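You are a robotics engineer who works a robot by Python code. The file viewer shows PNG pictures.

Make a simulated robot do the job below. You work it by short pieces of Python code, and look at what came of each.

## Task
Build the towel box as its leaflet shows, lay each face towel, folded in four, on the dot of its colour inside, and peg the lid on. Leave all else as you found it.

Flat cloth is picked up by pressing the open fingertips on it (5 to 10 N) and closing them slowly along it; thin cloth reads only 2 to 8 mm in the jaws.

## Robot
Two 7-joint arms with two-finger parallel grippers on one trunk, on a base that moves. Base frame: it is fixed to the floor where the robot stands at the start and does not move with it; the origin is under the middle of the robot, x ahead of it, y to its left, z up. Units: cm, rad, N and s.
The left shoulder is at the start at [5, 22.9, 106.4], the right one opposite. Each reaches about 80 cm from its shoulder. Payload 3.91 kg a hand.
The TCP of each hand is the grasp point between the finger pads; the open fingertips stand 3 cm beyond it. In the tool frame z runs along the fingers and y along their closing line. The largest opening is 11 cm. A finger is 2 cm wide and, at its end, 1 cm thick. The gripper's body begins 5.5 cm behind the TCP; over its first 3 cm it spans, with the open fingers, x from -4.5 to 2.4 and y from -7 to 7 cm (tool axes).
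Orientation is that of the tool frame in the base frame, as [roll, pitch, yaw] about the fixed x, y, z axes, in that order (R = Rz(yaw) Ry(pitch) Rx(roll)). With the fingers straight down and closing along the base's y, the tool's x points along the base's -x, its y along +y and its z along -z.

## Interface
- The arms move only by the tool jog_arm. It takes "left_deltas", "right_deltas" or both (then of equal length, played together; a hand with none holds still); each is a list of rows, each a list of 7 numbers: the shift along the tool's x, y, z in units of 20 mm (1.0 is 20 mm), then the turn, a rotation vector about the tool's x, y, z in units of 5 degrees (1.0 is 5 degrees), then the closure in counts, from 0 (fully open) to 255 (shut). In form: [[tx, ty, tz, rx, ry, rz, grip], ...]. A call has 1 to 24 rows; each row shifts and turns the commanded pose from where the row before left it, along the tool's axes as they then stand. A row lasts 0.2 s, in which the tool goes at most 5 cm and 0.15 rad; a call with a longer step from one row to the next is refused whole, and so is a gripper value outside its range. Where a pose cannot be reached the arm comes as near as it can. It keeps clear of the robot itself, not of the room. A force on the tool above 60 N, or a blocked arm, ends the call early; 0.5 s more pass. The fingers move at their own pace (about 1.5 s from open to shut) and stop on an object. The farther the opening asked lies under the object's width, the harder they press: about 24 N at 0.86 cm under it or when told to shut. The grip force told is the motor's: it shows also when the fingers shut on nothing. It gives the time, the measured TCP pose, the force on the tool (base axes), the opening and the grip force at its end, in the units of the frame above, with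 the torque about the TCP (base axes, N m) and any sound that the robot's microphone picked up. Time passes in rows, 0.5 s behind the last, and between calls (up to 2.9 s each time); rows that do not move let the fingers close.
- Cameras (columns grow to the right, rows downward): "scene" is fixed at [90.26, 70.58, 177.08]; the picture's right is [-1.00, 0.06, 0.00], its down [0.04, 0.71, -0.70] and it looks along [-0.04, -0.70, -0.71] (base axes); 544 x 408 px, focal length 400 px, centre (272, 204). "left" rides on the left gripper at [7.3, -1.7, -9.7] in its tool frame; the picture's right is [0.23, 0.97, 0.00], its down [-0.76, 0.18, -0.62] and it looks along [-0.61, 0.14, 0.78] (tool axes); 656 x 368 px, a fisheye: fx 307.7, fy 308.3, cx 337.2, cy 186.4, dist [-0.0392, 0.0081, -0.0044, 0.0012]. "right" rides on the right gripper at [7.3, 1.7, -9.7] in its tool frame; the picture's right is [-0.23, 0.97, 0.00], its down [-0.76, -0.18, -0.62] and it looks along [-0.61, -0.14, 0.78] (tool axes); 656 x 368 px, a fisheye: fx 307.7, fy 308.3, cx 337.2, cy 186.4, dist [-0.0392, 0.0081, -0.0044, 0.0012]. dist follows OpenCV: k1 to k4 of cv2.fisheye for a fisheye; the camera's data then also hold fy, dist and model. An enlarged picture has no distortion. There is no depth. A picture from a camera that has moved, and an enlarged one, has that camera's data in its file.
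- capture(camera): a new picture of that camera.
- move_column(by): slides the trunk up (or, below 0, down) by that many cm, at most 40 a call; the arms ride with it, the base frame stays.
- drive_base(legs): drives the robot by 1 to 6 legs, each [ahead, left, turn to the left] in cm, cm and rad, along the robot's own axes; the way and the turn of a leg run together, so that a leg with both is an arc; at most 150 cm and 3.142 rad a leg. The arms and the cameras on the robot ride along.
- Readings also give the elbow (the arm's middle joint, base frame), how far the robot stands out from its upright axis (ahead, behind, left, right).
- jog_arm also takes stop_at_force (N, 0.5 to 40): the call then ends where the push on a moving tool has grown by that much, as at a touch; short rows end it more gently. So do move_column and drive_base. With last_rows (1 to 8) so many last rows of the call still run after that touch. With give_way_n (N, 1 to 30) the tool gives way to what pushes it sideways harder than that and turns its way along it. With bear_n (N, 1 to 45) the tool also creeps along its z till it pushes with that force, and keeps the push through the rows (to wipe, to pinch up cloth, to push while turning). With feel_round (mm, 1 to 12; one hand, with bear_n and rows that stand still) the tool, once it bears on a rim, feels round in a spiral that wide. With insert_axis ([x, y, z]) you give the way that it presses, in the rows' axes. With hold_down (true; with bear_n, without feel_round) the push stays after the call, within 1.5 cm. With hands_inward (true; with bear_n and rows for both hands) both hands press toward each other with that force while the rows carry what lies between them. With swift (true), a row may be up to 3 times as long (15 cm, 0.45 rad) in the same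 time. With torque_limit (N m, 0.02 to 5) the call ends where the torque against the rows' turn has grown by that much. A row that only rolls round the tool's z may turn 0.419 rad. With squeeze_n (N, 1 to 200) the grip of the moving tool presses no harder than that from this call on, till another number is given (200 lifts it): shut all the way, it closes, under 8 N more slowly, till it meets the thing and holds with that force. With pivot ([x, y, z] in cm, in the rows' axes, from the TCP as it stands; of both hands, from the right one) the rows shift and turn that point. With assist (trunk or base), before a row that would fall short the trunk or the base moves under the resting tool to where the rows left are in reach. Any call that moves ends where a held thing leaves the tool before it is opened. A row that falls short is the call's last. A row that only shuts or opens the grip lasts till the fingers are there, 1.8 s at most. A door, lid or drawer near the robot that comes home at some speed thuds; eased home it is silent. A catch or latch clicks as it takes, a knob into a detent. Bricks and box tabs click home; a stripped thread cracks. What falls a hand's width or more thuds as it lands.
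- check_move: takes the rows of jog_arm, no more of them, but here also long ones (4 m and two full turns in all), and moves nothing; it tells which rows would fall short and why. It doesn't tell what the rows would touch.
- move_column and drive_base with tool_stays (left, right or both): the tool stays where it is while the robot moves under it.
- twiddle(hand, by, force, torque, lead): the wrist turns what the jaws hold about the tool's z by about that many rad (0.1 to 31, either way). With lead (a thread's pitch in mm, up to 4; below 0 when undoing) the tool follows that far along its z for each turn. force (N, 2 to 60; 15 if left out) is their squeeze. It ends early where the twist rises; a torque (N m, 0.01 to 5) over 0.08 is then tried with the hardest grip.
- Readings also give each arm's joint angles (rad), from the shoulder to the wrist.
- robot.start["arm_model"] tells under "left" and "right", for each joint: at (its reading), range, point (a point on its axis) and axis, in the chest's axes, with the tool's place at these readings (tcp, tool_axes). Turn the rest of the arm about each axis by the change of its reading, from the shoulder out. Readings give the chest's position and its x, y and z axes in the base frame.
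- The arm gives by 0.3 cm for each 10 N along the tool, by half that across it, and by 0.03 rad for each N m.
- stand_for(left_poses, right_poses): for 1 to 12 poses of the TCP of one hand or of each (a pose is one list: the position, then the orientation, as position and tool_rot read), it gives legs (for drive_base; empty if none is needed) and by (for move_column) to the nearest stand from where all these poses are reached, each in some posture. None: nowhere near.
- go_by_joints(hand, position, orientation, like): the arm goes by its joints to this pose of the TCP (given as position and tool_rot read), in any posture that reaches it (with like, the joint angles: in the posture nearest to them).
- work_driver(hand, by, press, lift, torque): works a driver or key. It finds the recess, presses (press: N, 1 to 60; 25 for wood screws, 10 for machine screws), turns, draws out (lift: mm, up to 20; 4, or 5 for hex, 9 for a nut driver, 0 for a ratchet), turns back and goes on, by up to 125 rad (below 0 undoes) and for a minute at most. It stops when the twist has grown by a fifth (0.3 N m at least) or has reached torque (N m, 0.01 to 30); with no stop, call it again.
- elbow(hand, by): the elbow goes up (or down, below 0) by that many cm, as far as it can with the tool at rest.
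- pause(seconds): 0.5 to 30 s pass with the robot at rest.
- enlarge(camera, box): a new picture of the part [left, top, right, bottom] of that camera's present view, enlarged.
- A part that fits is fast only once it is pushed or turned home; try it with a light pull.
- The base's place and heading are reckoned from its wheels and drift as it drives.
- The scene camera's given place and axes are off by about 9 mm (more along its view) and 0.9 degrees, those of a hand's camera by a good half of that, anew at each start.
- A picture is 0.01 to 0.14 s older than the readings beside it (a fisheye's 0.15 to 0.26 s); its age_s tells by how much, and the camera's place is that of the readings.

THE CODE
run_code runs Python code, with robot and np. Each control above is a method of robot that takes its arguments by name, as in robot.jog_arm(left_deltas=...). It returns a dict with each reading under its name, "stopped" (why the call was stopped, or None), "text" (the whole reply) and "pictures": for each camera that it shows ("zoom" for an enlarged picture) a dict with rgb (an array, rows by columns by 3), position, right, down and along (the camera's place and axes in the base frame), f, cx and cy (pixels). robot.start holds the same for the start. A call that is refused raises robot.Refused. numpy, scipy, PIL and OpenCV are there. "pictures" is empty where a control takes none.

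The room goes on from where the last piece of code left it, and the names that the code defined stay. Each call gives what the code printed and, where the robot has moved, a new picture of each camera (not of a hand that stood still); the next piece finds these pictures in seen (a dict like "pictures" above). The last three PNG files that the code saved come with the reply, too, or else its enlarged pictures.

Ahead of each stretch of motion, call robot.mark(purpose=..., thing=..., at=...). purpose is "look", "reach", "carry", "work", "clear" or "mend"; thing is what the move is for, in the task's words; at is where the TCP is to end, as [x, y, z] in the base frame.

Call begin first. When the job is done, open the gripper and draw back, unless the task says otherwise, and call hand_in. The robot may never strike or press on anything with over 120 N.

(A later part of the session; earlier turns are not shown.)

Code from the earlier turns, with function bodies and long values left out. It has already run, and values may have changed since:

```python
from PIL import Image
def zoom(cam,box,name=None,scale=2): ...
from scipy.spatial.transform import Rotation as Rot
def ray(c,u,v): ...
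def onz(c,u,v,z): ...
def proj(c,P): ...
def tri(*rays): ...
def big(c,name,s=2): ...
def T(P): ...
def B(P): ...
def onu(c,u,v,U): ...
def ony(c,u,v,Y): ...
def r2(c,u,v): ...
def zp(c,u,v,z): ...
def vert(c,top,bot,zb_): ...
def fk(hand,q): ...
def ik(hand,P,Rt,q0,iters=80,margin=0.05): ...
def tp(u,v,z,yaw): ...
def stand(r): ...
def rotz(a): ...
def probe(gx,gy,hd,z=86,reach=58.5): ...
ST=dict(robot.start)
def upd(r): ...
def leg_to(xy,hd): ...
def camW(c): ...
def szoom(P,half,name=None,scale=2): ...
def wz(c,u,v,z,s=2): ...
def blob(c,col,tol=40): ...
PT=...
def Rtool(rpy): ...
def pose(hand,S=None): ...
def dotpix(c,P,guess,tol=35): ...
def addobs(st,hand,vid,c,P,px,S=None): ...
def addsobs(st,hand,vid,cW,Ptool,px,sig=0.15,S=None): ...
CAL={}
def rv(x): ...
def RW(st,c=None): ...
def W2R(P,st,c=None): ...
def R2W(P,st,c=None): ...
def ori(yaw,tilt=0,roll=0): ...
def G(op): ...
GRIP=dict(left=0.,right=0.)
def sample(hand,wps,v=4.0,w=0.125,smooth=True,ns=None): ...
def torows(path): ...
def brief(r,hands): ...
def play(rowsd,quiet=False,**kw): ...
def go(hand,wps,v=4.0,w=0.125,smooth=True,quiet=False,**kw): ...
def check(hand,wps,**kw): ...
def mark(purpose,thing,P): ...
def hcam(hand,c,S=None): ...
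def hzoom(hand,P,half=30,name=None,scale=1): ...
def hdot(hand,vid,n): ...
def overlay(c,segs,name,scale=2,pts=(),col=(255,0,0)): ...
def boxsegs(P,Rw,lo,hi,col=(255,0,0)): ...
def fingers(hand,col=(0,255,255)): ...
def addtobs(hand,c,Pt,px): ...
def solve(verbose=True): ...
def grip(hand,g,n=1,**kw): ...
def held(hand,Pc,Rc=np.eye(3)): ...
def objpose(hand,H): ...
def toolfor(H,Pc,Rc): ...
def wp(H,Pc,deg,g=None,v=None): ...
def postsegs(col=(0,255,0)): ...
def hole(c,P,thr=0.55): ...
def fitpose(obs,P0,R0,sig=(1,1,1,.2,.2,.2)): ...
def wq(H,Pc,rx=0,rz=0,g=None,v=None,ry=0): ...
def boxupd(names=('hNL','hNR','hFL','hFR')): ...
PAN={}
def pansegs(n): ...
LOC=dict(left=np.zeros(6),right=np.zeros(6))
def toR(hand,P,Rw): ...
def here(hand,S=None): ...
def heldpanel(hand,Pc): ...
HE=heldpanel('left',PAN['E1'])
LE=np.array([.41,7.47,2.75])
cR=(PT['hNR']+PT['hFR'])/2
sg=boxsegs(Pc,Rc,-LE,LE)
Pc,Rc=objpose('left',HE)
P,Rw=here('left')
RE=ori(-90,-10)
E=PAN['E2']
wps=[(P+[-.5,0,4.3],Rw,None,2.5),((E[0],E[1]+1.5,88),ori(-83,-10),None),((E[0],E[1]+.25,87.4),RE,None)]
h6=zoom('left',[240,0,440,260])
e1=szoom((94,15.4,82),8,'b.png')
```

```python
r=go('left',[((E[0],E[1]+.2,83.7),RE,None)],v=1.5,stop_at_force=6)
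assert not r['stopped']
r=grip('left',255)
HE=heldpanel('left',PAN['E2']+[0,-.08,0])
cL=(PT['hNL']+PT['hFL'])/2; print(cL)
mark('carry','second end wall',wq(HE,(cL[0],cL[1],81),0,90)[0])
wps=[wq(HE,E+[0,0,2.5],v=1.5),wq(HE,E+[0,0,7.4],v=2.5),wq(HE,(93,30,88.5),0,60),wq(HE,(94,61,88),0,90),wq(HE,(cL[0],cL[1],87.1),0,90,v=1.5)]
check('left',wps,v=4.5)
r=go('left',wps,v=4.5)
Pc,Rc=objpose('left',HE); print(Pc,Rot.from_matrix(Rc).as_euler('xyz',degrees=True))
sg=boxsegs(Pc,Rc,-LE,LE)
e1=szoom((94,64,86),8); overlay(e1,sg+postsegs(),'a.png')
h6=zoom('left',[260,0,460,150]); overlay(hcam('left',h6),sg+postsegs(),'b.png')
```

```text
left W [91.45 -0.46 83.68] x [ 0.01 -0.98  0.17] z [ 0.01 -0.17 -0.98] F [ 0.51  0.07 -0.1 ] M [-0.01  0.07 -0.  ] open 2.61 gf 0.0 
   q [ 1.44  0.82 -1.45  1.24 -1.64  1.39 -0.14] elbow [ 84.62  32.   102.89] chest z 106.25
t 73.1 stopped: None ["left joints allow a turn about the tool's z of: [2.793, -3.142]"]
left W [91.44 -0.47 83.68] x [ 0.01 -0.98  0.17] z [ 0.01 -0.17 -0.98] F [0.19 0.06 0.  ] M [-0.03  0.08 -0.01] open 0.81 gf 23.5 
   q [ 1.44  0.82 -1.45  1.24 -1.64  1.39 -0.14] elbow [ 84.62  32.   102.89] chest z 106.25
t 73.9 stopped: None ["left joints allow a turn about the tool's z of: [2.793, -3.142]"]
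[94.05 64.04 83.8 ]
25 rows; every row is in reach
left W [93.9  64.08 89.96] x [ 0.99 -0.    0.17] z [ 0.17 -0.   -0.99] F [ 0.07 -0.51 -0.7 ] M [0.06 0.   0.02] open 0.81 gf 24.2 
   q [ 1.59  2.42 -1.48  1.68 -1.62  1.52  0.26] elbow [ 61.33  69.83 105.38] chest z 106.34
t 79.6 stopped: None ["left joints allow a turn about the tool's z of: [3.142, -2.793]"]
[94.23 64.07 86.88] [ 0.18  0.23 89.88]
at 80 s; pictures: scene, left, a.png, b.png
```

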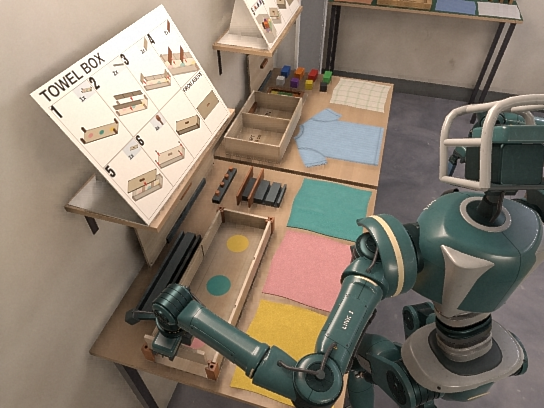

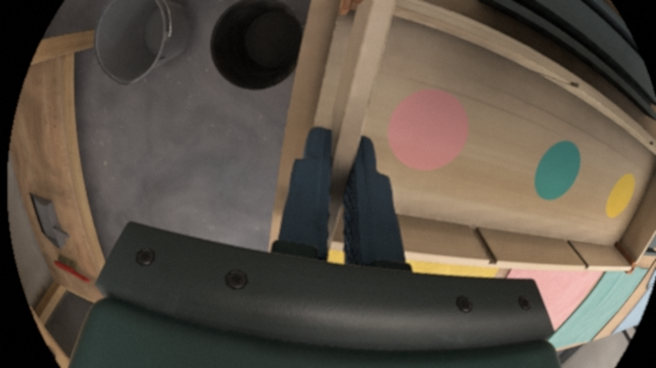

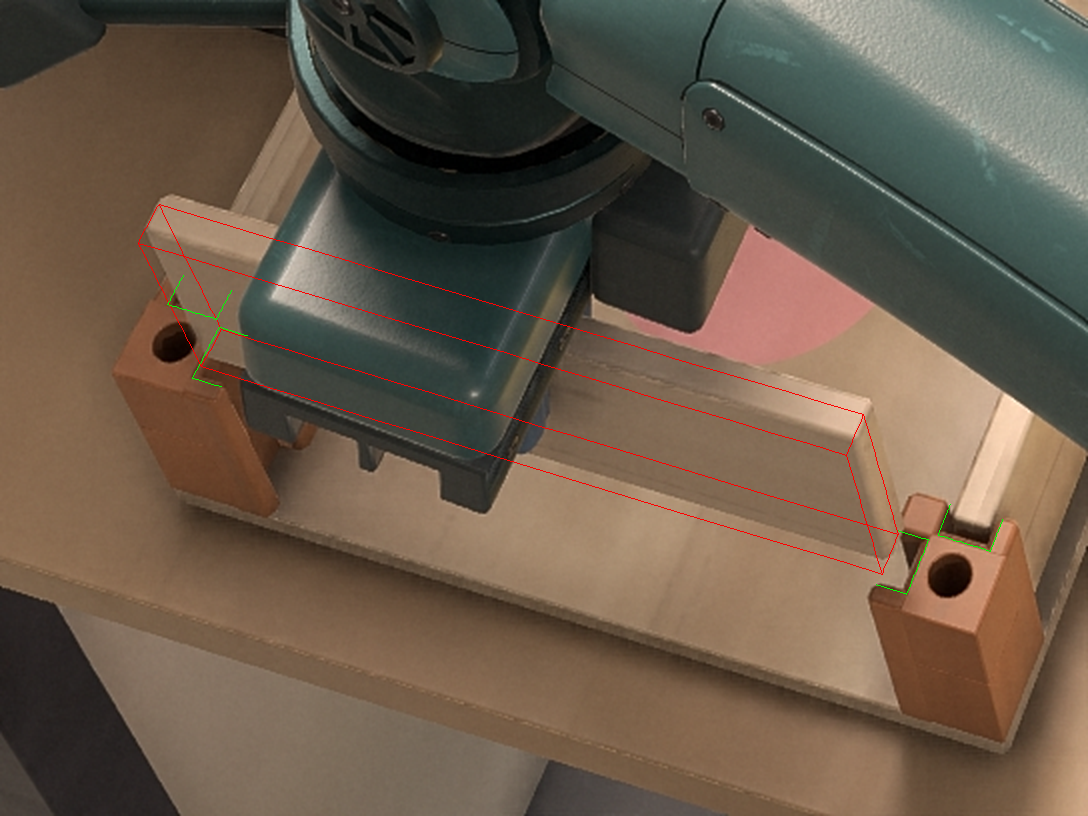

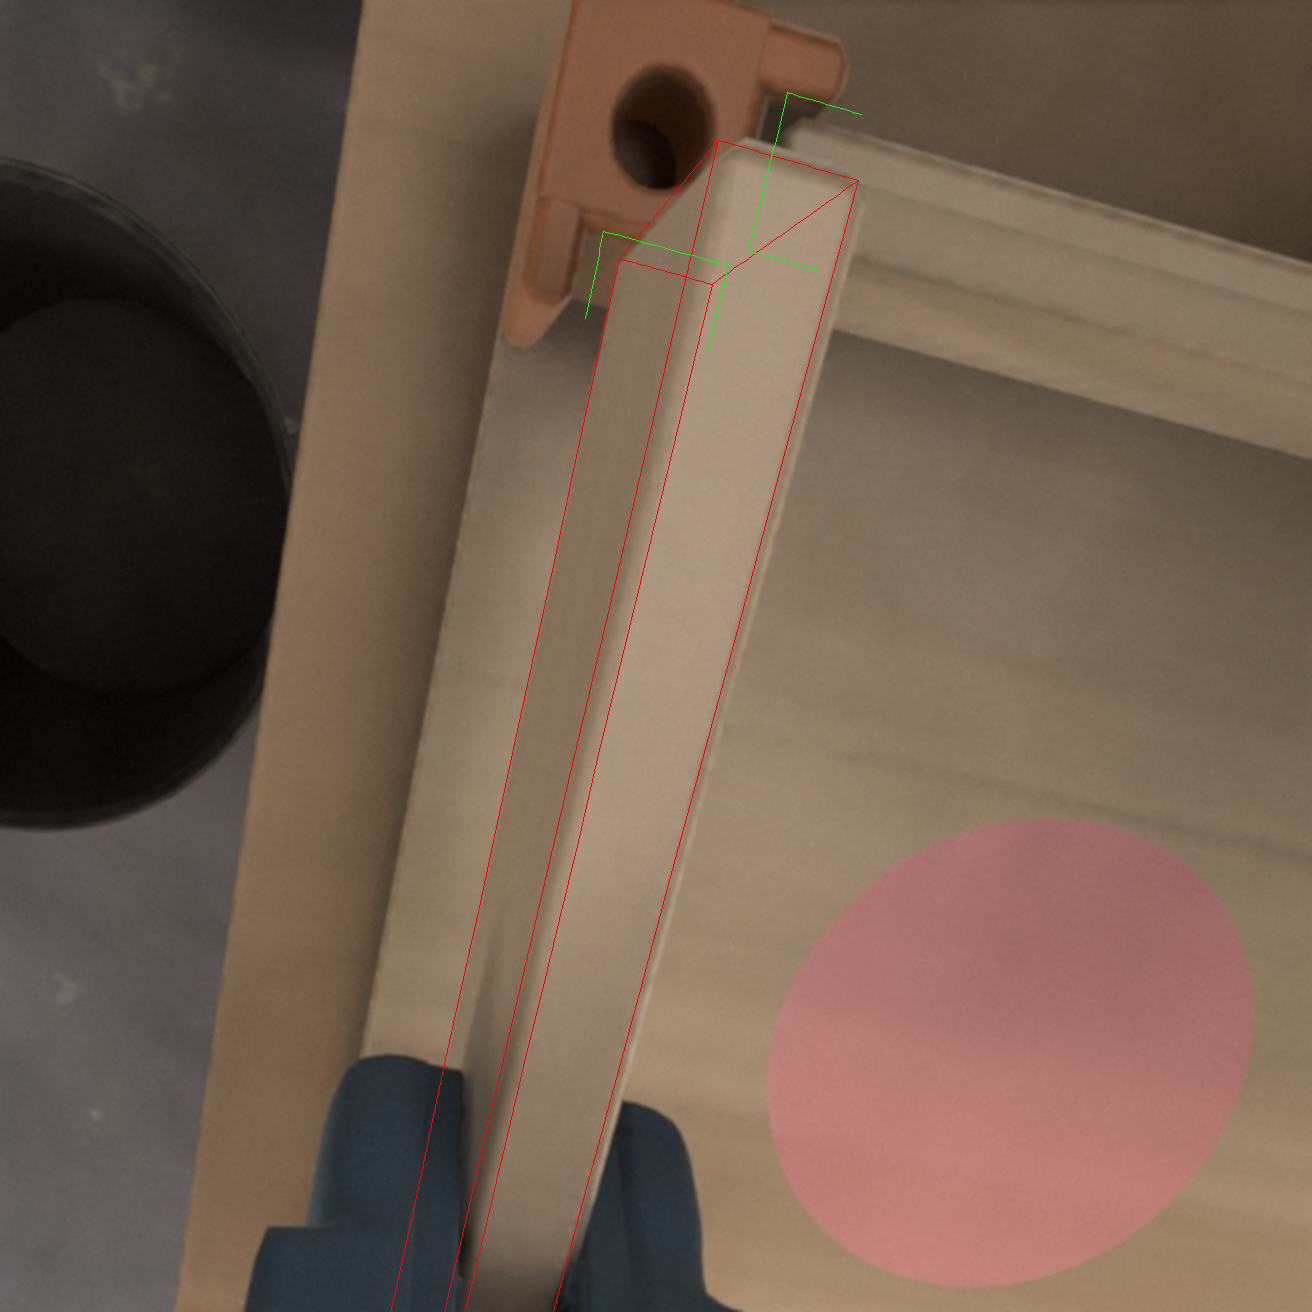

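```python
hdot('left',8,'pink'); addobs(1,'left',8,h6,PT['hFL'],(663/2,127/2))
CMD={h:pose(h) for h in('left','right')}
def sample(hand,wps,v=4.0,w=0.125,smooth=True,ns=None):
    p,Rt=CMD[hand]; g=GRIP[hand]; out=[(p,Rt,g)]
    for i,wp in enumerate(wps):
        P,Rw,g1=wp[:3]; vv=wp[3] if len(wp)>3 else v
        p1,R1=toR(hand,P,Rw); g1=g if g1 is None else g1
        dr=Rot.from_matrix(Rt.T@R1).as_rotvec()
        n=ns[i] if ns else max(1,int(np.ceil(max(np.linalg.norm(p1-p)/vv,np.linalg.norm(dr)/w)-1e-6)))
        for k in range(1,n+1): out.append((p+(p1-p)*k/n,Rt@rv(dr*k/n),g+(g1-g)*k/n))
        p,Rt,g=p1,R1,g1
    if smooth and len(out)>2:
        e=[out[0]]+out+[out[-1]]; o2=[out[0]]
        for a,b,c in zip(e[:-2],e[1:-1],e[2:]):
            o2.append((.25*a[0]+.5*b[0]+.25*c[0],Rot.from_matrix([a[1],b[1],c[1]]).mean([.25,.5,.25]).as_matrix(),b[2]))
        out=o2+[out[-1]]
    return out
def play(rowsd,quiet=False,**kw):
    n=len(next(iter(rowsd.values()))); k=int(np.ceil(n/24)); sz=int(np.ceil(n/k))
    for i in range(0,n,sz):
        r=upd(robot.jog_arm(**{h+'_deltas':rw[i:i+sz] for h,rw in rowsd.items()},**kw))
        for h,rw in rowsd.items():
            GRIP[h]=rw[i:i+sz][-1][6]; p,Rt=CMD[h]
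            for row in rw[i:i+sz]: p=p+Rt@np.array(row[:3])*2; Rt=Rt@rv(np.array(row[3:6])*np.radians(5))
            pm,Rm=pose(h); F=np.linalg.norm(ST[h+'_force'])
            k_=1.0 if (r['stopped'] or 'bear_n' in kw or 'give_way_n' in kw) else (0.4 if F<2.5 else 0.0)
            if k_<1 and np.linalg.norm(pm-p)>1.2: print('!! off command by',pm-p)
            CMD[h]=(p+k_*(pm-p),Rt@rv(k_*Rot.from_matrix(Rt.T@Rm).as_rotvec()))
        if r['stopped']: break
    if not quiet or r['stopped']: brief(r,rowsd.keys())
    return r
HE=held('left',Pc+[-.12,-.26,0],Rc)
mark('work','second end wall',wq(HE,(cL[0],cL[1],81),0,90)[0])
r=go('left',[wq(HE,(cL[0],cL[1],86.8),0,90,v=.3),wq(HE,(cL[0],cL[1],85.2),0,90,v=.4)],stop_at_force=3)
Pc,Rc=objpose('left',HE); print(Pc,Rot.from_matrix(Rc).as_euler('xyz',degrees=True))
sg=boxsegs(Pc,Rc,-LE,LE)
e1=szoom((94,64,85),8); overlay(e1,sg,'a.png')
```

```text
pink [281.22 350.18] [293.96 358.23] (6.997779846191406, 7.0217509269714355)
left W [93.84 64.29 89.1 ] x [ 0.99 -0.    0.17] z [ 0.17 -0.   -0.99] F [-0.15 -0.79 -0.2 ] M [ 0.04 -0.02 -0.01] open 0.81 gf 24.5 
   q [ 1.59  2.43 -1.5   1.68 -1.62  1.49  0.26] elbow [ 61.12  69.86 105.29] chest z 106.34
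t 81.3 stopped: stopped in row 6 (left hand): the force on the tool changed by as much as was asked; the commanded pose now lies on the row's line, as far along as the tool got ["left joints allow a turn about the tool's z of: [3.142, -2.793]", "stopped in row 6 (left hand): the force on the tool changed by as much as was asked; the commanded pose now lies on the row's line, as far along as the tool got"]
[94.05 64.02 86.02] [ 0.18  0.23 89.88]
at 81 s; pictures: scene, left, a.png
```

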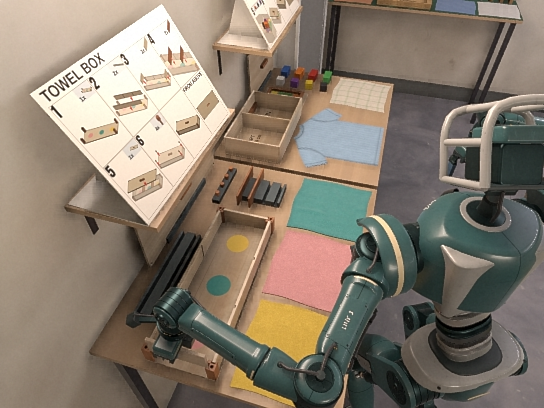

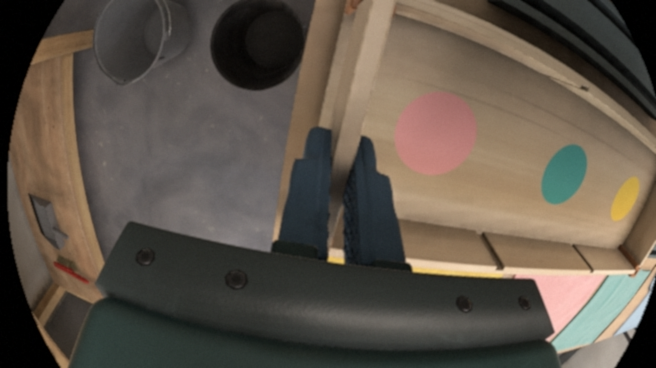

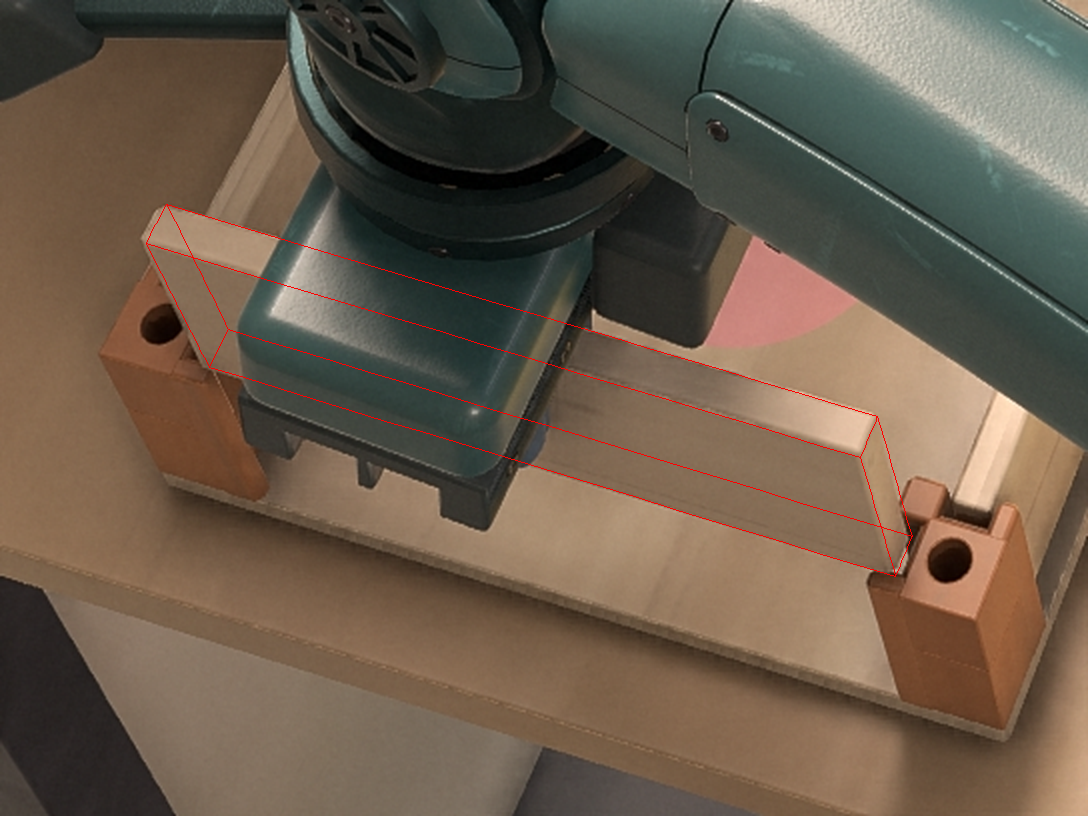

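```python
h6=zoom('left',[300,0,420,60],'b.png',2)
e2=szoom((86.5,64,84.5),2.5); e3=szoom((102,64,84.5),2.5); Image.fromarray(np.hstack([e3['rgb'],e2['rgb']])).save('a.png')
boxupd(('hNL','hNR','hFR'))
```

```text
hNL [85.54 64.03 83.8 ] [0.86 0.88] True
hNR [85.54 15.37 83.8 ] [0.84 0.85] True
hFR [102.56  15.4   83.8 ] [0.82 0.86] True
box {'yaw': np.float64(-0.017606243163534017), 'c': array([94.06, 39.72, 83.8 ])}
at 81 s; pictures: b.png, a.png
```

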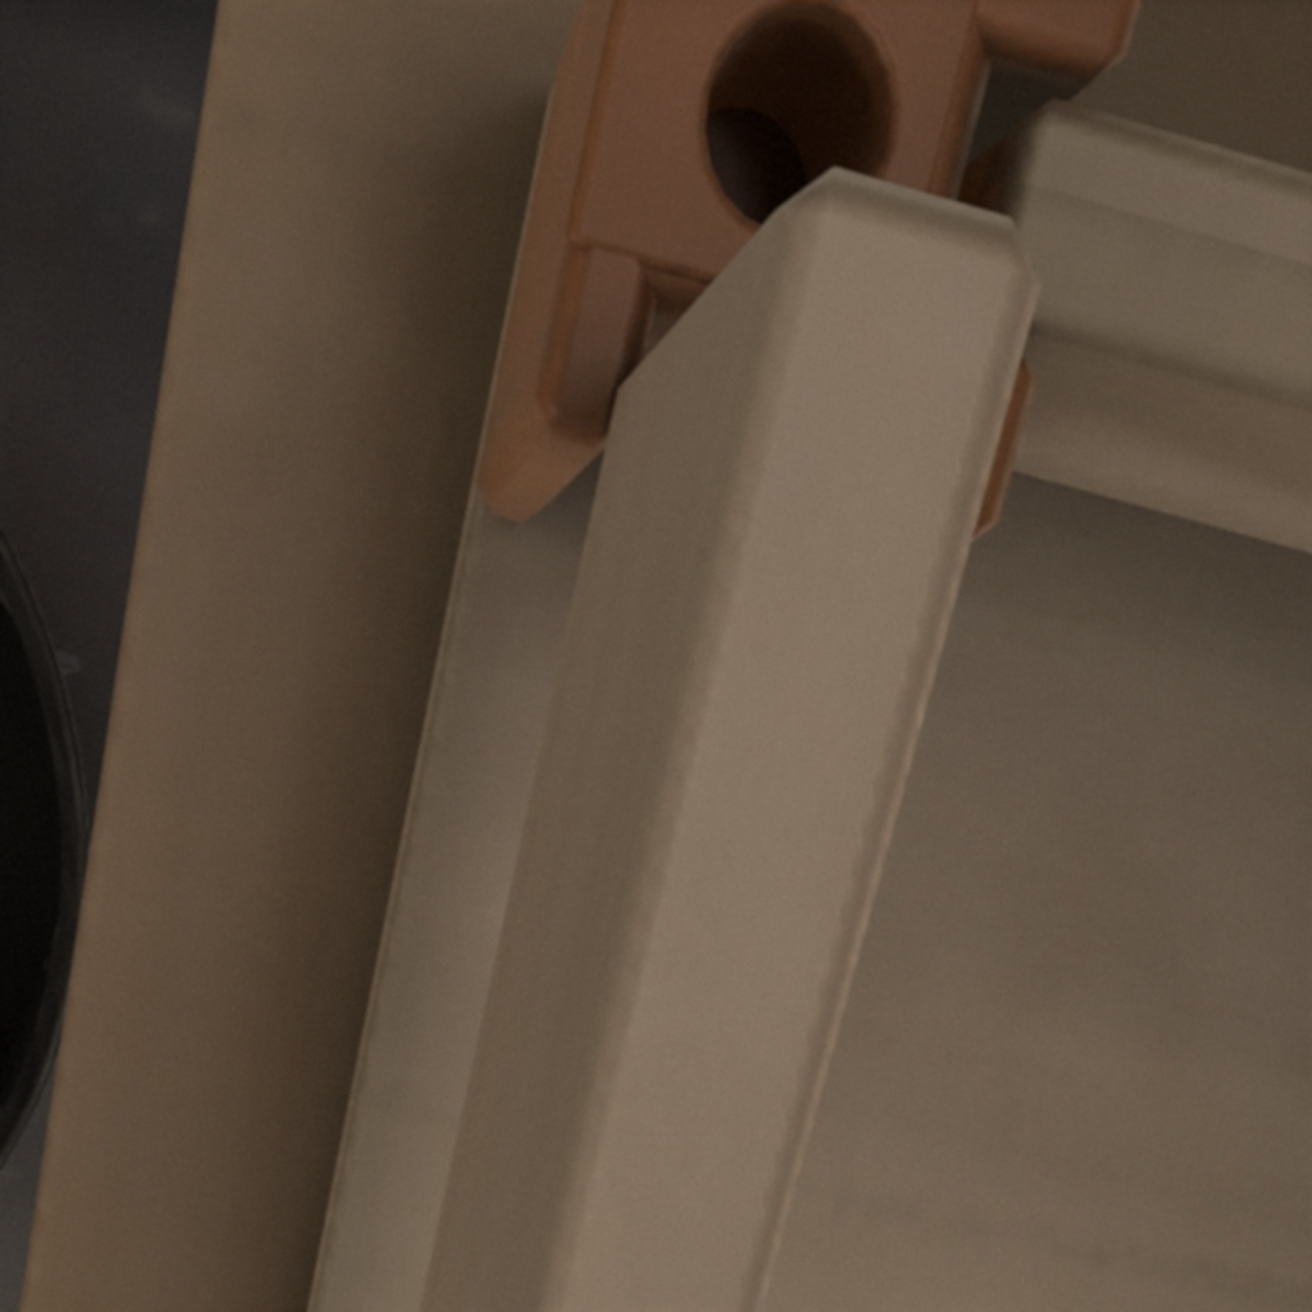

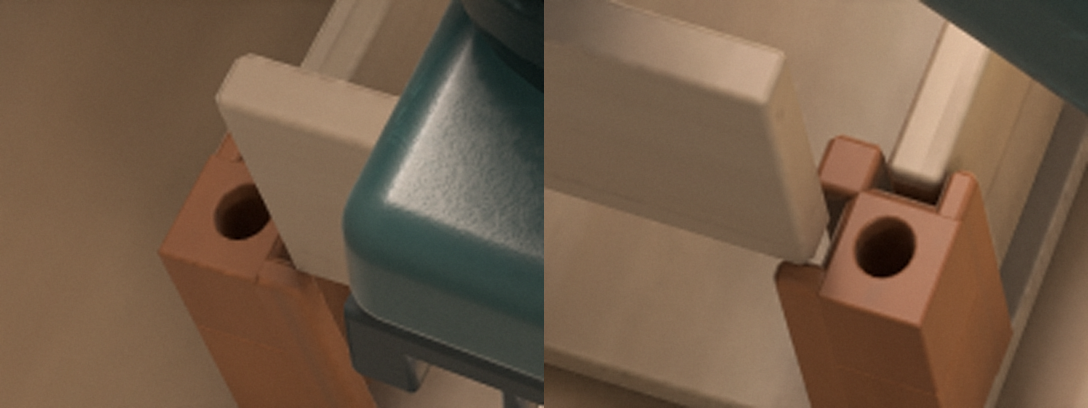

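```python
r=go('left',[wq(HE,(cL[0]-.02,cL[1]-.15,86.05),0,90,v=.3),wq(HE,(cL[0]-.02,cL[1]-.15,85.0),0,90,v=.4)],stop_at_force=3)
if not r['stopped']:
    r=go('left',[wq(HE,(cL[0]-.02,cL[1]-.15,80.4),0,90,v=.7)],stop_at_force=10)
Pc,Rc=objpose('left',HE); print(Pc,Rot.from_matrix(Rc).as_euler('xyz',degrees=True))
e1=szoom((94,64,83),8,'a.png')
k1=szoom((85.6,31.5,83.8),2.5);k2=szoom((102.5,31.5,83.8),2.5);k3=szoom((85.6,47.8,83.8),2.5);k4=szoom((102.5,47.8,83.8),2.5)
Image.fromarray(np.vstack([np.hstack([k2['rgb'],k1['rgb']]),np.hstack([k4['rgb'],k3['rgb']])])).save('b.png')
```

```text
left W [93.86 64.11 88.05] x [ 0.98 -0.    0.17] z [ 0.17  0.01 -0.98] F [ 0.07 -0.51 -0.5 ] M [0.04 0.03 0.02] open 0.81 gf 24.5 
   q [ 1.6   2.43 -1.54  1.7  -1.64  1.46  0.27] elbow [ 61.1   69.87 105.06] chest z 106.34
t 82.9 stopped: None ["left joints allow a turn about the tool's z of: [3.142, -2.793]"]
left W [93.88 64.12 83.78] x [0.98 0.   0.17] z [ 0.17  0.   -0.98] F [ 1.03 -0.58  5.01] M [ 0.07  0.18 -0.1 ] open 0.81 gf 24.1 
   q [ 1.66  2.44 -1.68  1.68 -1.7   1.37  0.28] elbow [ 61.04  69.74 103.59] chest z 106.49
t 85.2 stopped: None ["left joints allow a turn about the tool's z of: [3.142, -2.793]"]
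[94.11 63.88 80.7 ] [-0.17 -0.23 90.14]
at 85 s; pictures: scene, left, a.png, b.png
```

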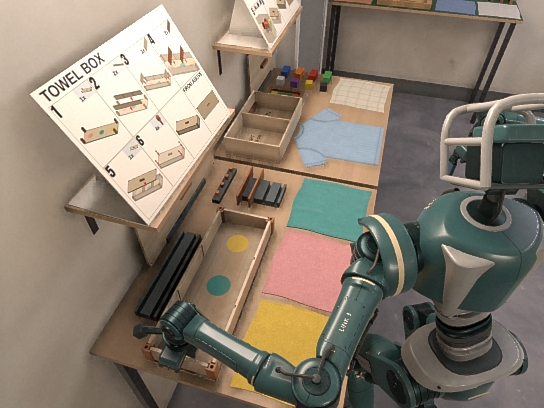

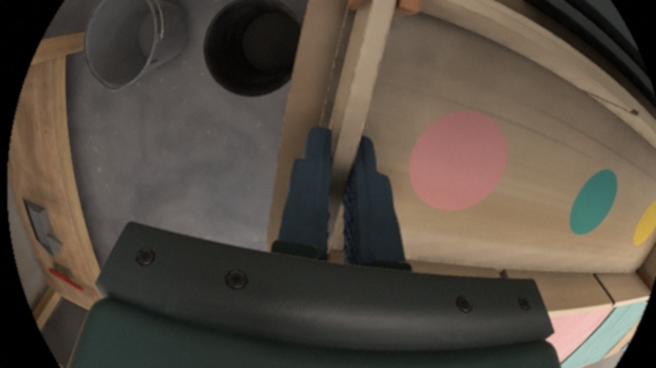

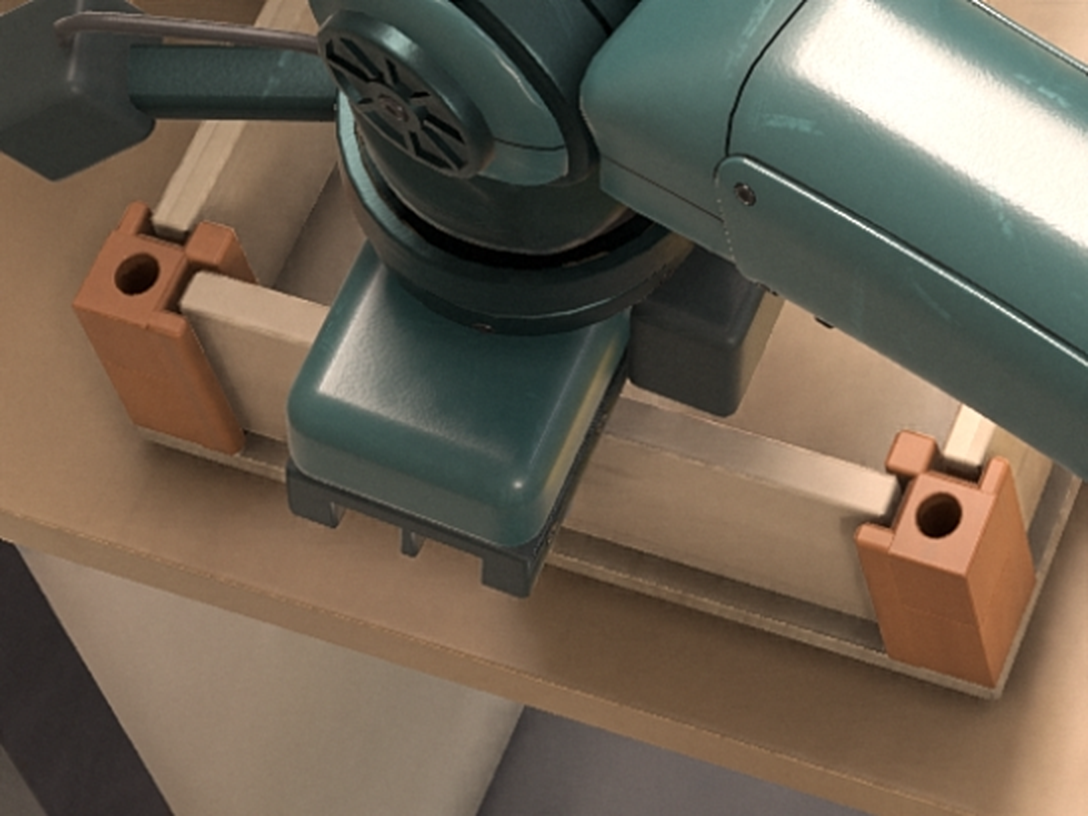

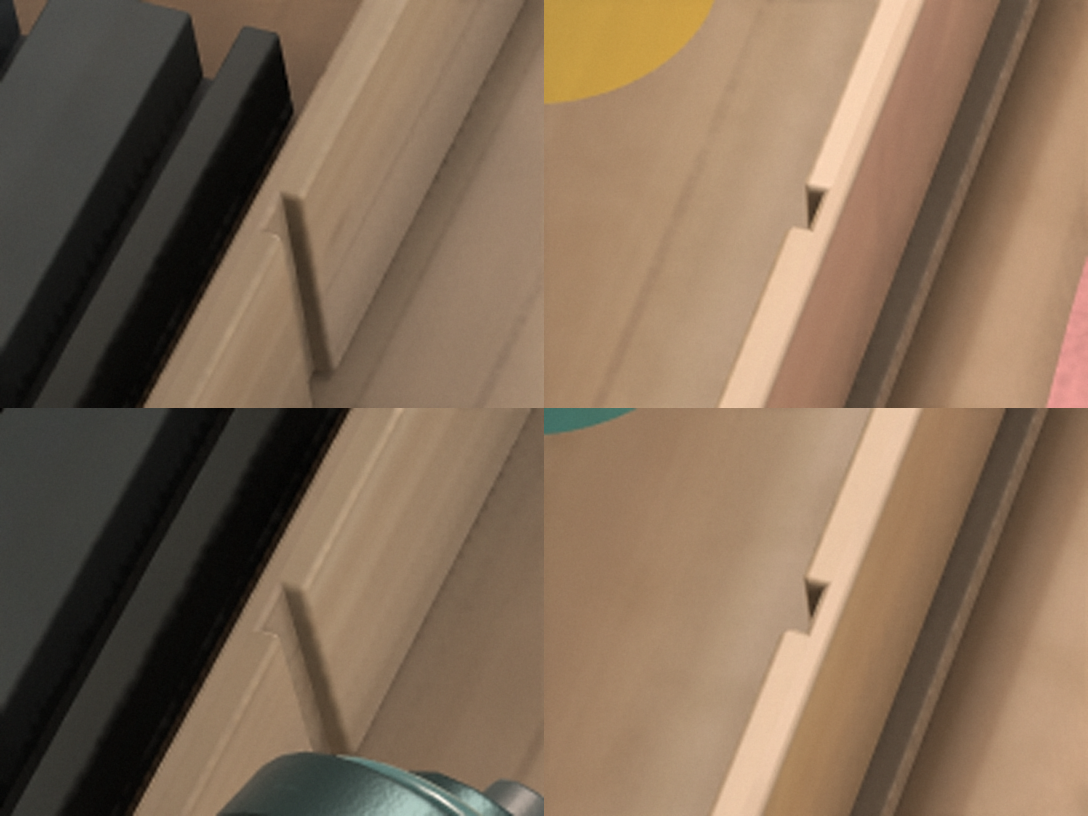

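```python
GR={}
for n,c,ps in(('F1',k2,[(281,193),(260,230),(304,197),(280,235)]),('N1',k1,[(284,190),(267,231),(262,185),(247,226)]),('F2',k4,[(281,176),(255,220),(303,182),(279,226)]),('N2',k3,[(285,175),(264,226),(260,170),(240,220)])):
    GR[n]=np.array([wz(c,u,v,83.75,1) for u,v in ps]); print(n,GR[n][:,:2].ravel(),GR[n][:2].mean(0))
solve(False); LOC['left']=CAL['v'][6].copy()
P,Rw=here('left'); RE=ori(-90,-18); E=PAN['D1']
mark('clear','second end wall',P+[0,0,4])
grip('left',G(2.6),quiet=True)
wps=[(P+[-.3,0,4.6],Rw,None,2.5),((94.5,35,89.5),ori(-40,-14),None),((E[0],E[1]+3,88),ori(-88,-18),None),((E[0],E[1]+.55,87.0),RE,None,2)]
check('left',wps,v=4.5)
mark('reach','divider',(E[0],E[1]+.5,83.3))
r=go('left',wps,v=4.5)
h6=zoom('left',[240,0,440,260]); overlay(hcam('left',h6),pansegs('D1')+pansegs('D2')+fingers('left'),'a.png')
```

```text
F1 [102.52  31.16 102.55  32.07 102.07  31.12 102.14  32.07] [102.53  31.61  83.75]
N1 [85.6  31.1  85.61 32.06 86.01 31.11 85.99 32.05] [85.6  31.58 83.75]
F2 [102.54  47.29 102.58  48.19 102.13  47.29 102.15  48.18] [102.56  47.74  83.75]
N2 [85.58 47.19 85.59 48.16 86.   47.22 86.   48.17] [85.58 47.67 83.75]
21 rows; every row is in reach
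left W [95.63 -0.2  86.92] x [ 0.   -0.95  0.31] z [ 0.   -0.31 -0.95] F [0.98 0.23 0.2 ] M [-0.02  0.13 -0.03] open 2.61 gf 0.1 
   q [ 1.54  0.89 -1.55  1.17 -1.49  1.26 -0.29] elbow [ 85.16  33.78 105.34] chest z 106.58
t 90.7 stopped: None ["left joints allow a turn about the tool's z of: [2.618, -3.316]"]
at 91 s; pictures: scene, left, a.png
```

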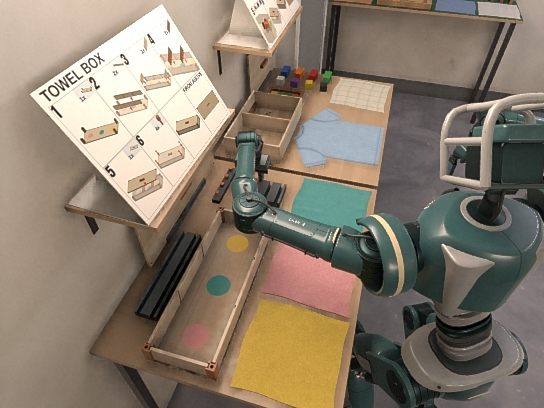

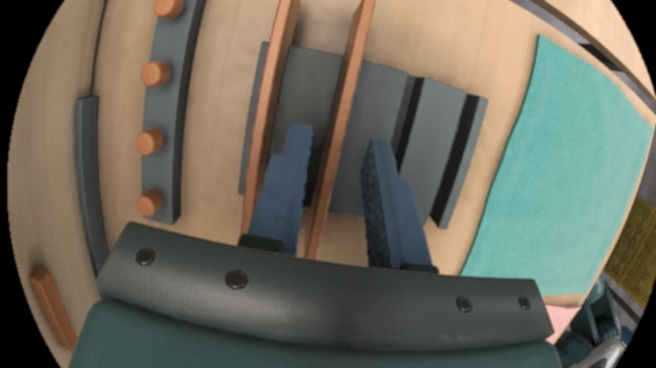

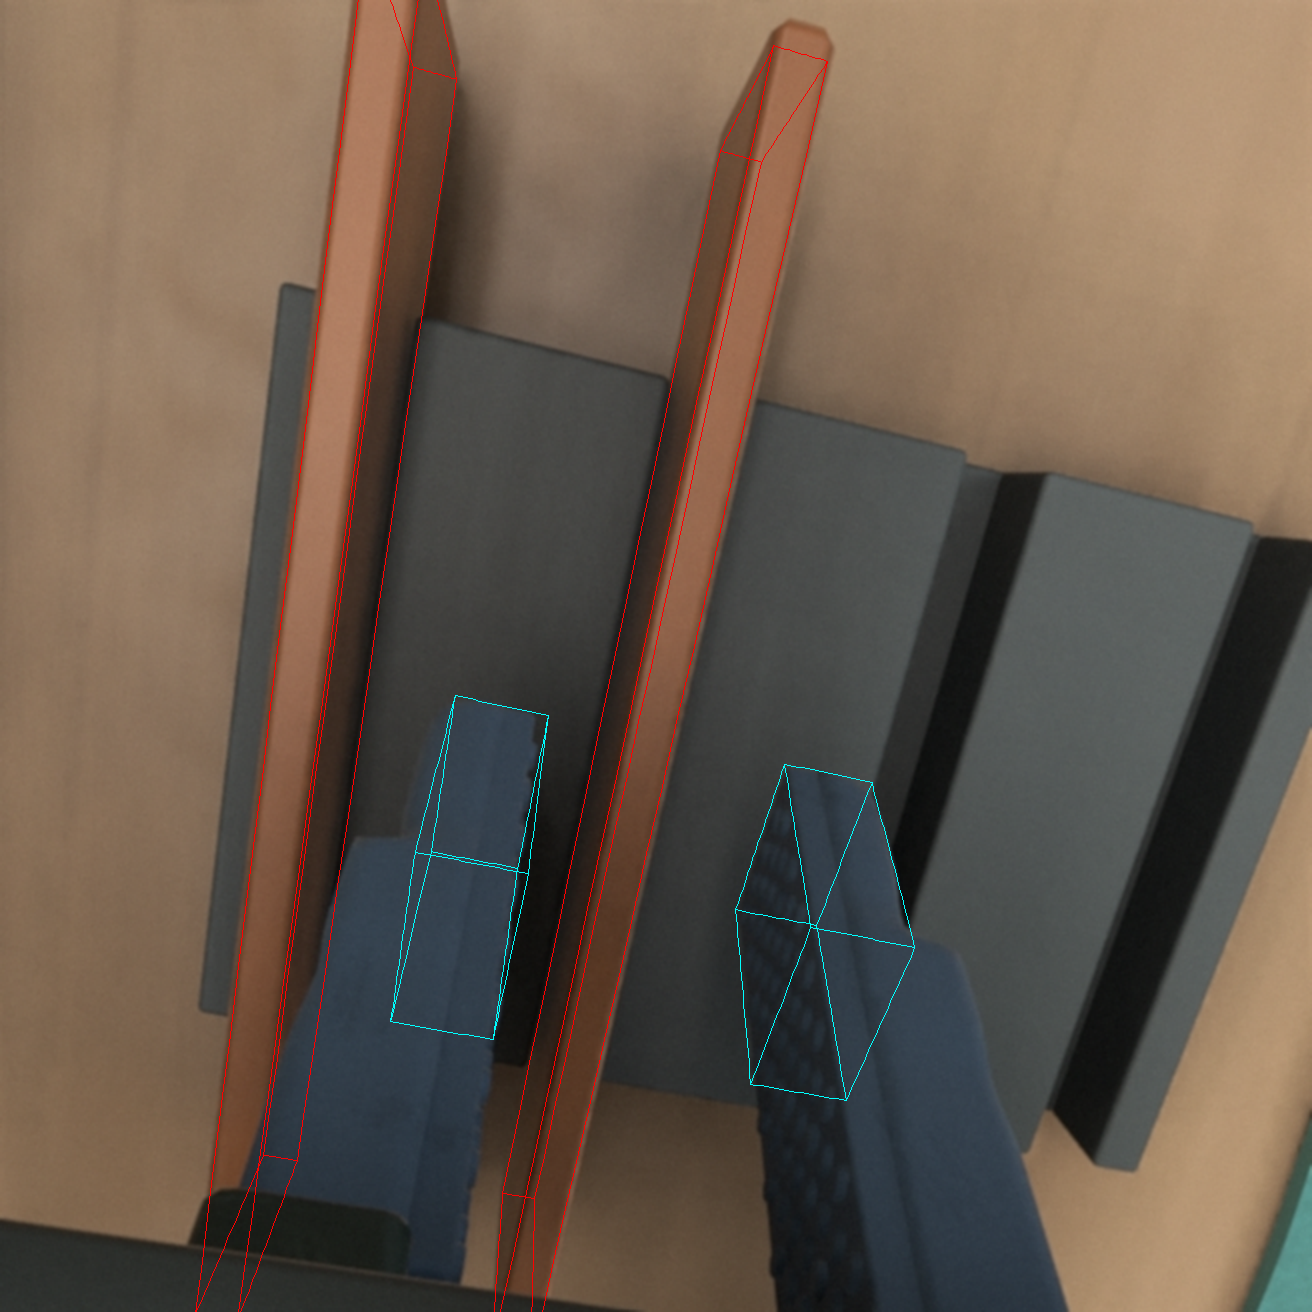

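```python
r=go('left',[((E[0],E[1]+.5,83.3),RE,None)],v=1.5,stop_at_force=6)
assert not r['stopped']
r=grip('left',255)
HE=heldpanel('left',PAN['D1']+[0,-.12,0]); LD=np.array([.3,8.3,2.325])
cG=np.array([94.07,47.70])
mark('carry','divider',wq(HE,(cG[0],cG[1],80.5),0,90)[0])
wps=[wq(HE,E+[0,-.12,2.5],v=1.5),wq(HE,E+[0,0,7.3],v=2.5),wq(HE,(94.5,24,88),0,55),wq(HE,(94.1,45,87.6),0,90),wq(HE,(cG[0],cG[1],86.7),0,90,v=1.5)]
check('left',wps,v=4.5)
r=go('left',wps,v=4.5)
Pc,Rc=objpose('left',HE); print(Pc,Rot.from_matrix(Rc).as_euler('xyz',degrees=True))
sg=boxsegs(Pc,Rc,-LD,LD)
def grsegs(k): return [(GR[s+k][i],GR[s+k][j],(0,255,0)) for s in 'FN' for i,j in((0,1),(0,2),(1,3))]
e1=szoom((94,47.7,86),8); overlay(e1,sg+grsegs('2'),'a.png')
h6=zoom('left',[280,0,440,130]); overlay(hcam('left',h6),sg+grsegs('2'),'b.png')
```

```text
left W [95.67 -0.17 83.24] x [ 0.   -0.95  0.31] z [ 0.   -0.31 -0.95] F [0.98 0.23 0.2 ] M [-0.02  0.12 -0.03] open 2.61 gf 0.2 
   q [ 1.47  0.88 -1.56  1.15 -1.5   1.19 -0.3 ] elbow [ 85.12  33.64 103.85] chest z 106.58
t 92.7 stopped: None ["left joints allow a turn about the tool's z of: [2.618, -3.316]"]
left W [95.71 -0.26 83.24] x [ 0.   -0.95  0.31] z [ 0.   -0.31 -0.95] F [0.72 0.35 0.2 ] M [-0.04  0.11 -0.04] open 0.61 gf 24.1 
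   q [ 1.47  0.88 -1.56  1.15 -1.5   1.19 -0.31] elbow [ 85.05  33.53 103.84] chest z 106.58
t 93.4 stopped: None ["left joints allow a turn about the tool's z of: [2.618, -3.316]"]
21 rows; every row is in reach
left W [93.59 47.74 89.92] x [ 0.95 -0.    0.31] z [ 0.31  0.   -0.95] F [ 0.23 -0.66 -0.8 ] M [ 0.08 -0.01  0.04] open 0.61 gf 23.9 
   q [ 1.69  2.26 -1.54  2.09 -1.81  1.51  0.83] elbow [ 66.25  68.21 103.68] chest z 106.47
t 97.9 stopped: None ["left joints allow a turn about the tool's z of: [3.84, -2.269]"]
[94.22 47.74 86.85] [-0.01 -0.13 89.89]
at 98 s; pictures: scene, left, a.png, b.png
```

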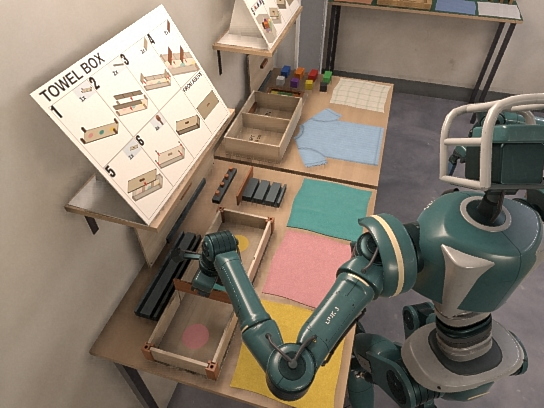

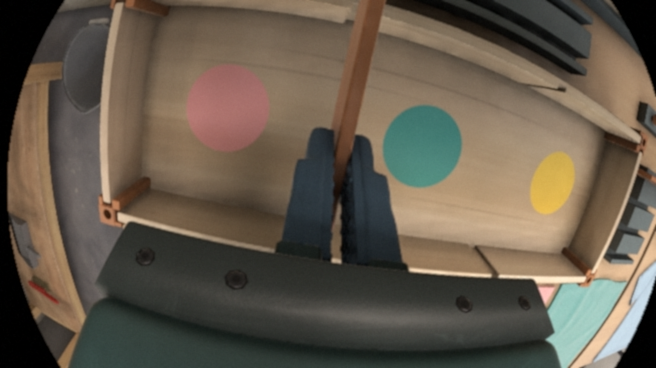

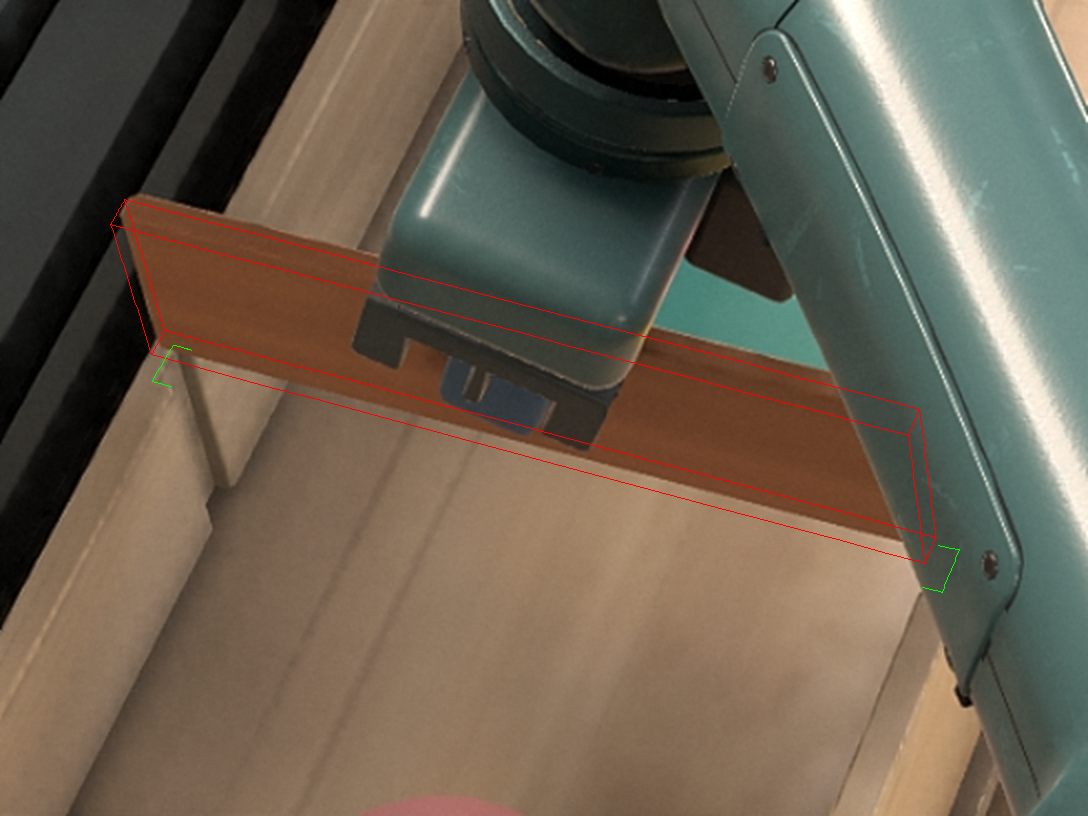

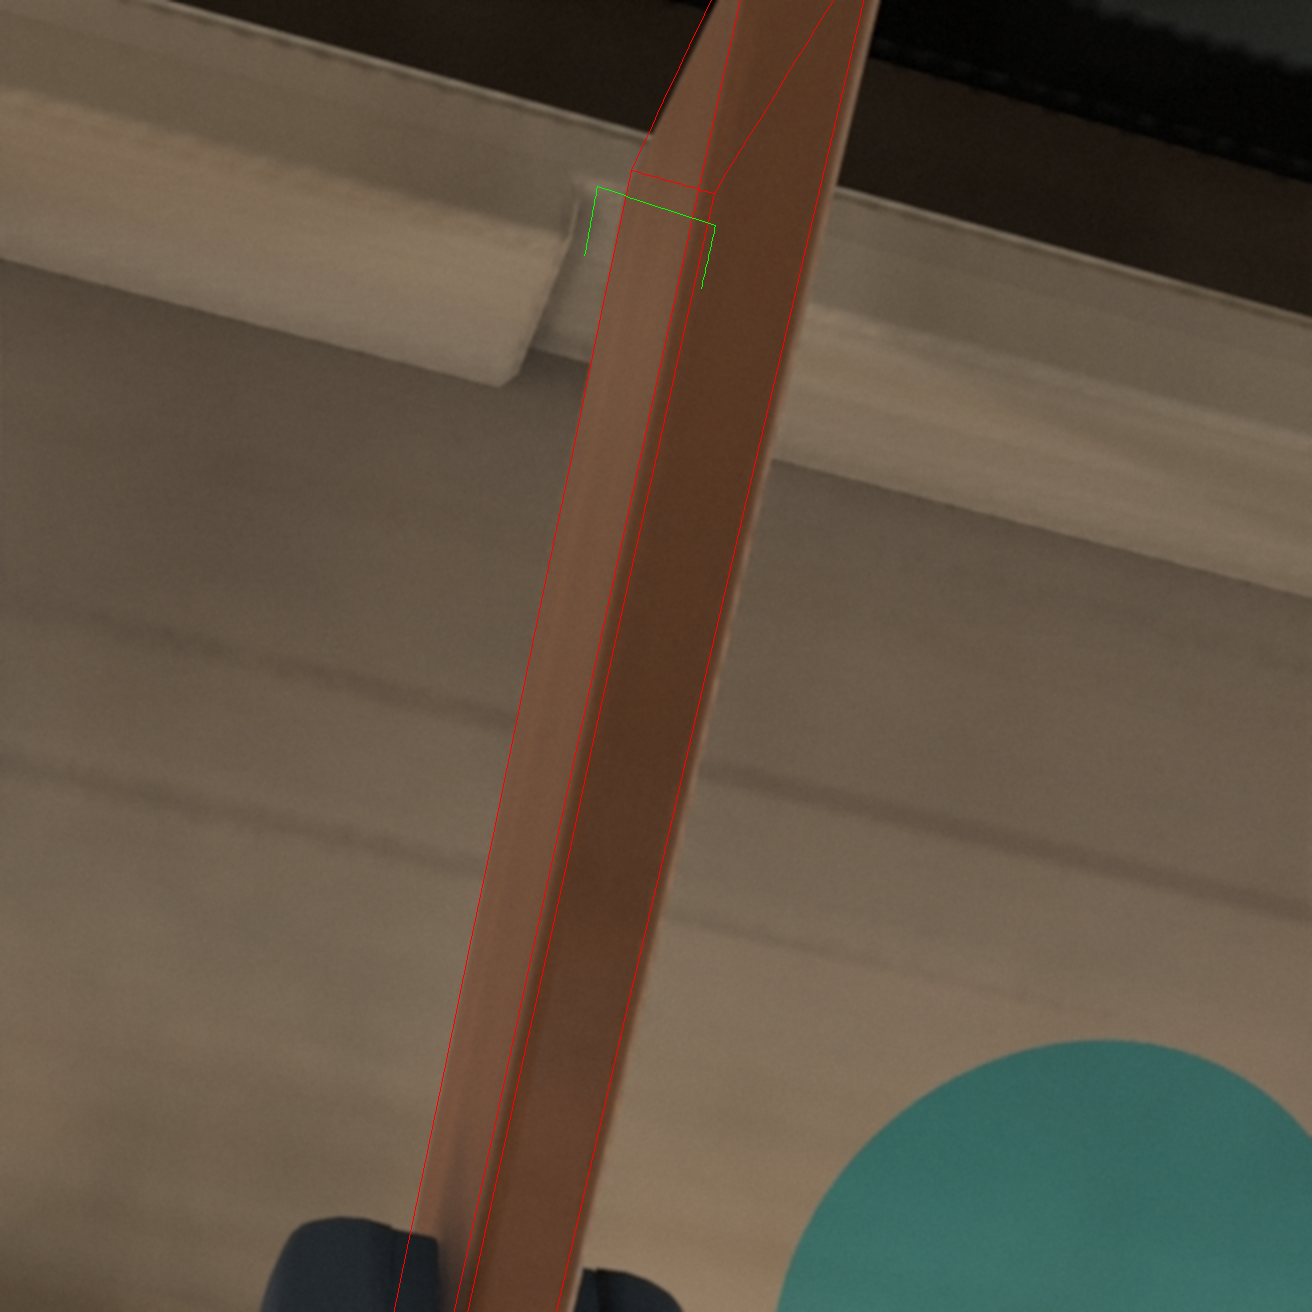

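```python
hdot('left',9,'teal'); hdot('left',9,'pink')
HE=held('left',Pc+[-.07,-.19,0],Rc)
mark('work','divider',wq(HE,(cG[0],cG[1],80.5),0,90)[0])
r=go('left',[wq(HE,(cG[0],cG[1],86.4),0,89.85,v=.3),wq(HE,(cG[0],cG[1],84.8),0,89.85,v=.4)],stop_at_force=3)
if not r['stopped']:
    r=go('left',[wq(HE,(cG[0],cG[1],80.0),0,89.85,v=.7)],stop_at_force=8)
Pc,Rc=objpose('left',HE); print(Pc,Rot.from_matrix(Rc).as_euler('xyz',degrees=True))
e1=szoom((94,47.7,83),8,'a.png')
h6=zoom('left',[280,0,440,130],'b.png',1)
```

```text
teal [286.18 346.57] [296.92 352.09] (6.914647102355957, 6.931473255157471)
pink [369.04 365.91] [377.52 373.19] (6.94184684753418, 6.956569671630859)
left W [93.57 47.85 87.98] x [ 0.95 -0.01  0.31] z [ 0.31  0.   -0.95] F [ 0.13 -0.7  -0.6 ] M [0.09 0.   0.04] open 0.61 gf 23.8 
   q [ 1.68  2.27 -1.61  2.09 -1.84  1.44  0.83] elbow [ 65.89  68.29 103.68] chest z 106.46
t 100.0 stopped: None ["left joints allow a turn about the tool's z of: [3.84, -2.269]"]
left W [93.6  47.89 83.32] x [ 0.95 -0.    0.31] z [ 0.31  0.   -0.95] F [ 0.56 -0.42  4.6 ] M [0.13 0.16 0.05] open 0.61 gf 23.9 
   q [ 1.71  2.28 -1.78  2.08 -1.93  1.32  0.86] elbow [ 65.8   68.27 102.8 ] chest z 106.48
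t 102.5 stopped: None ["left joints allow a turn about the tool's z of: [4.014, -2.269]"]
[94.15 47.71 80.25] [-0.01 -0.18 89.9 ]
at 103 s; pictures: scene, left, a.png, b.png
```

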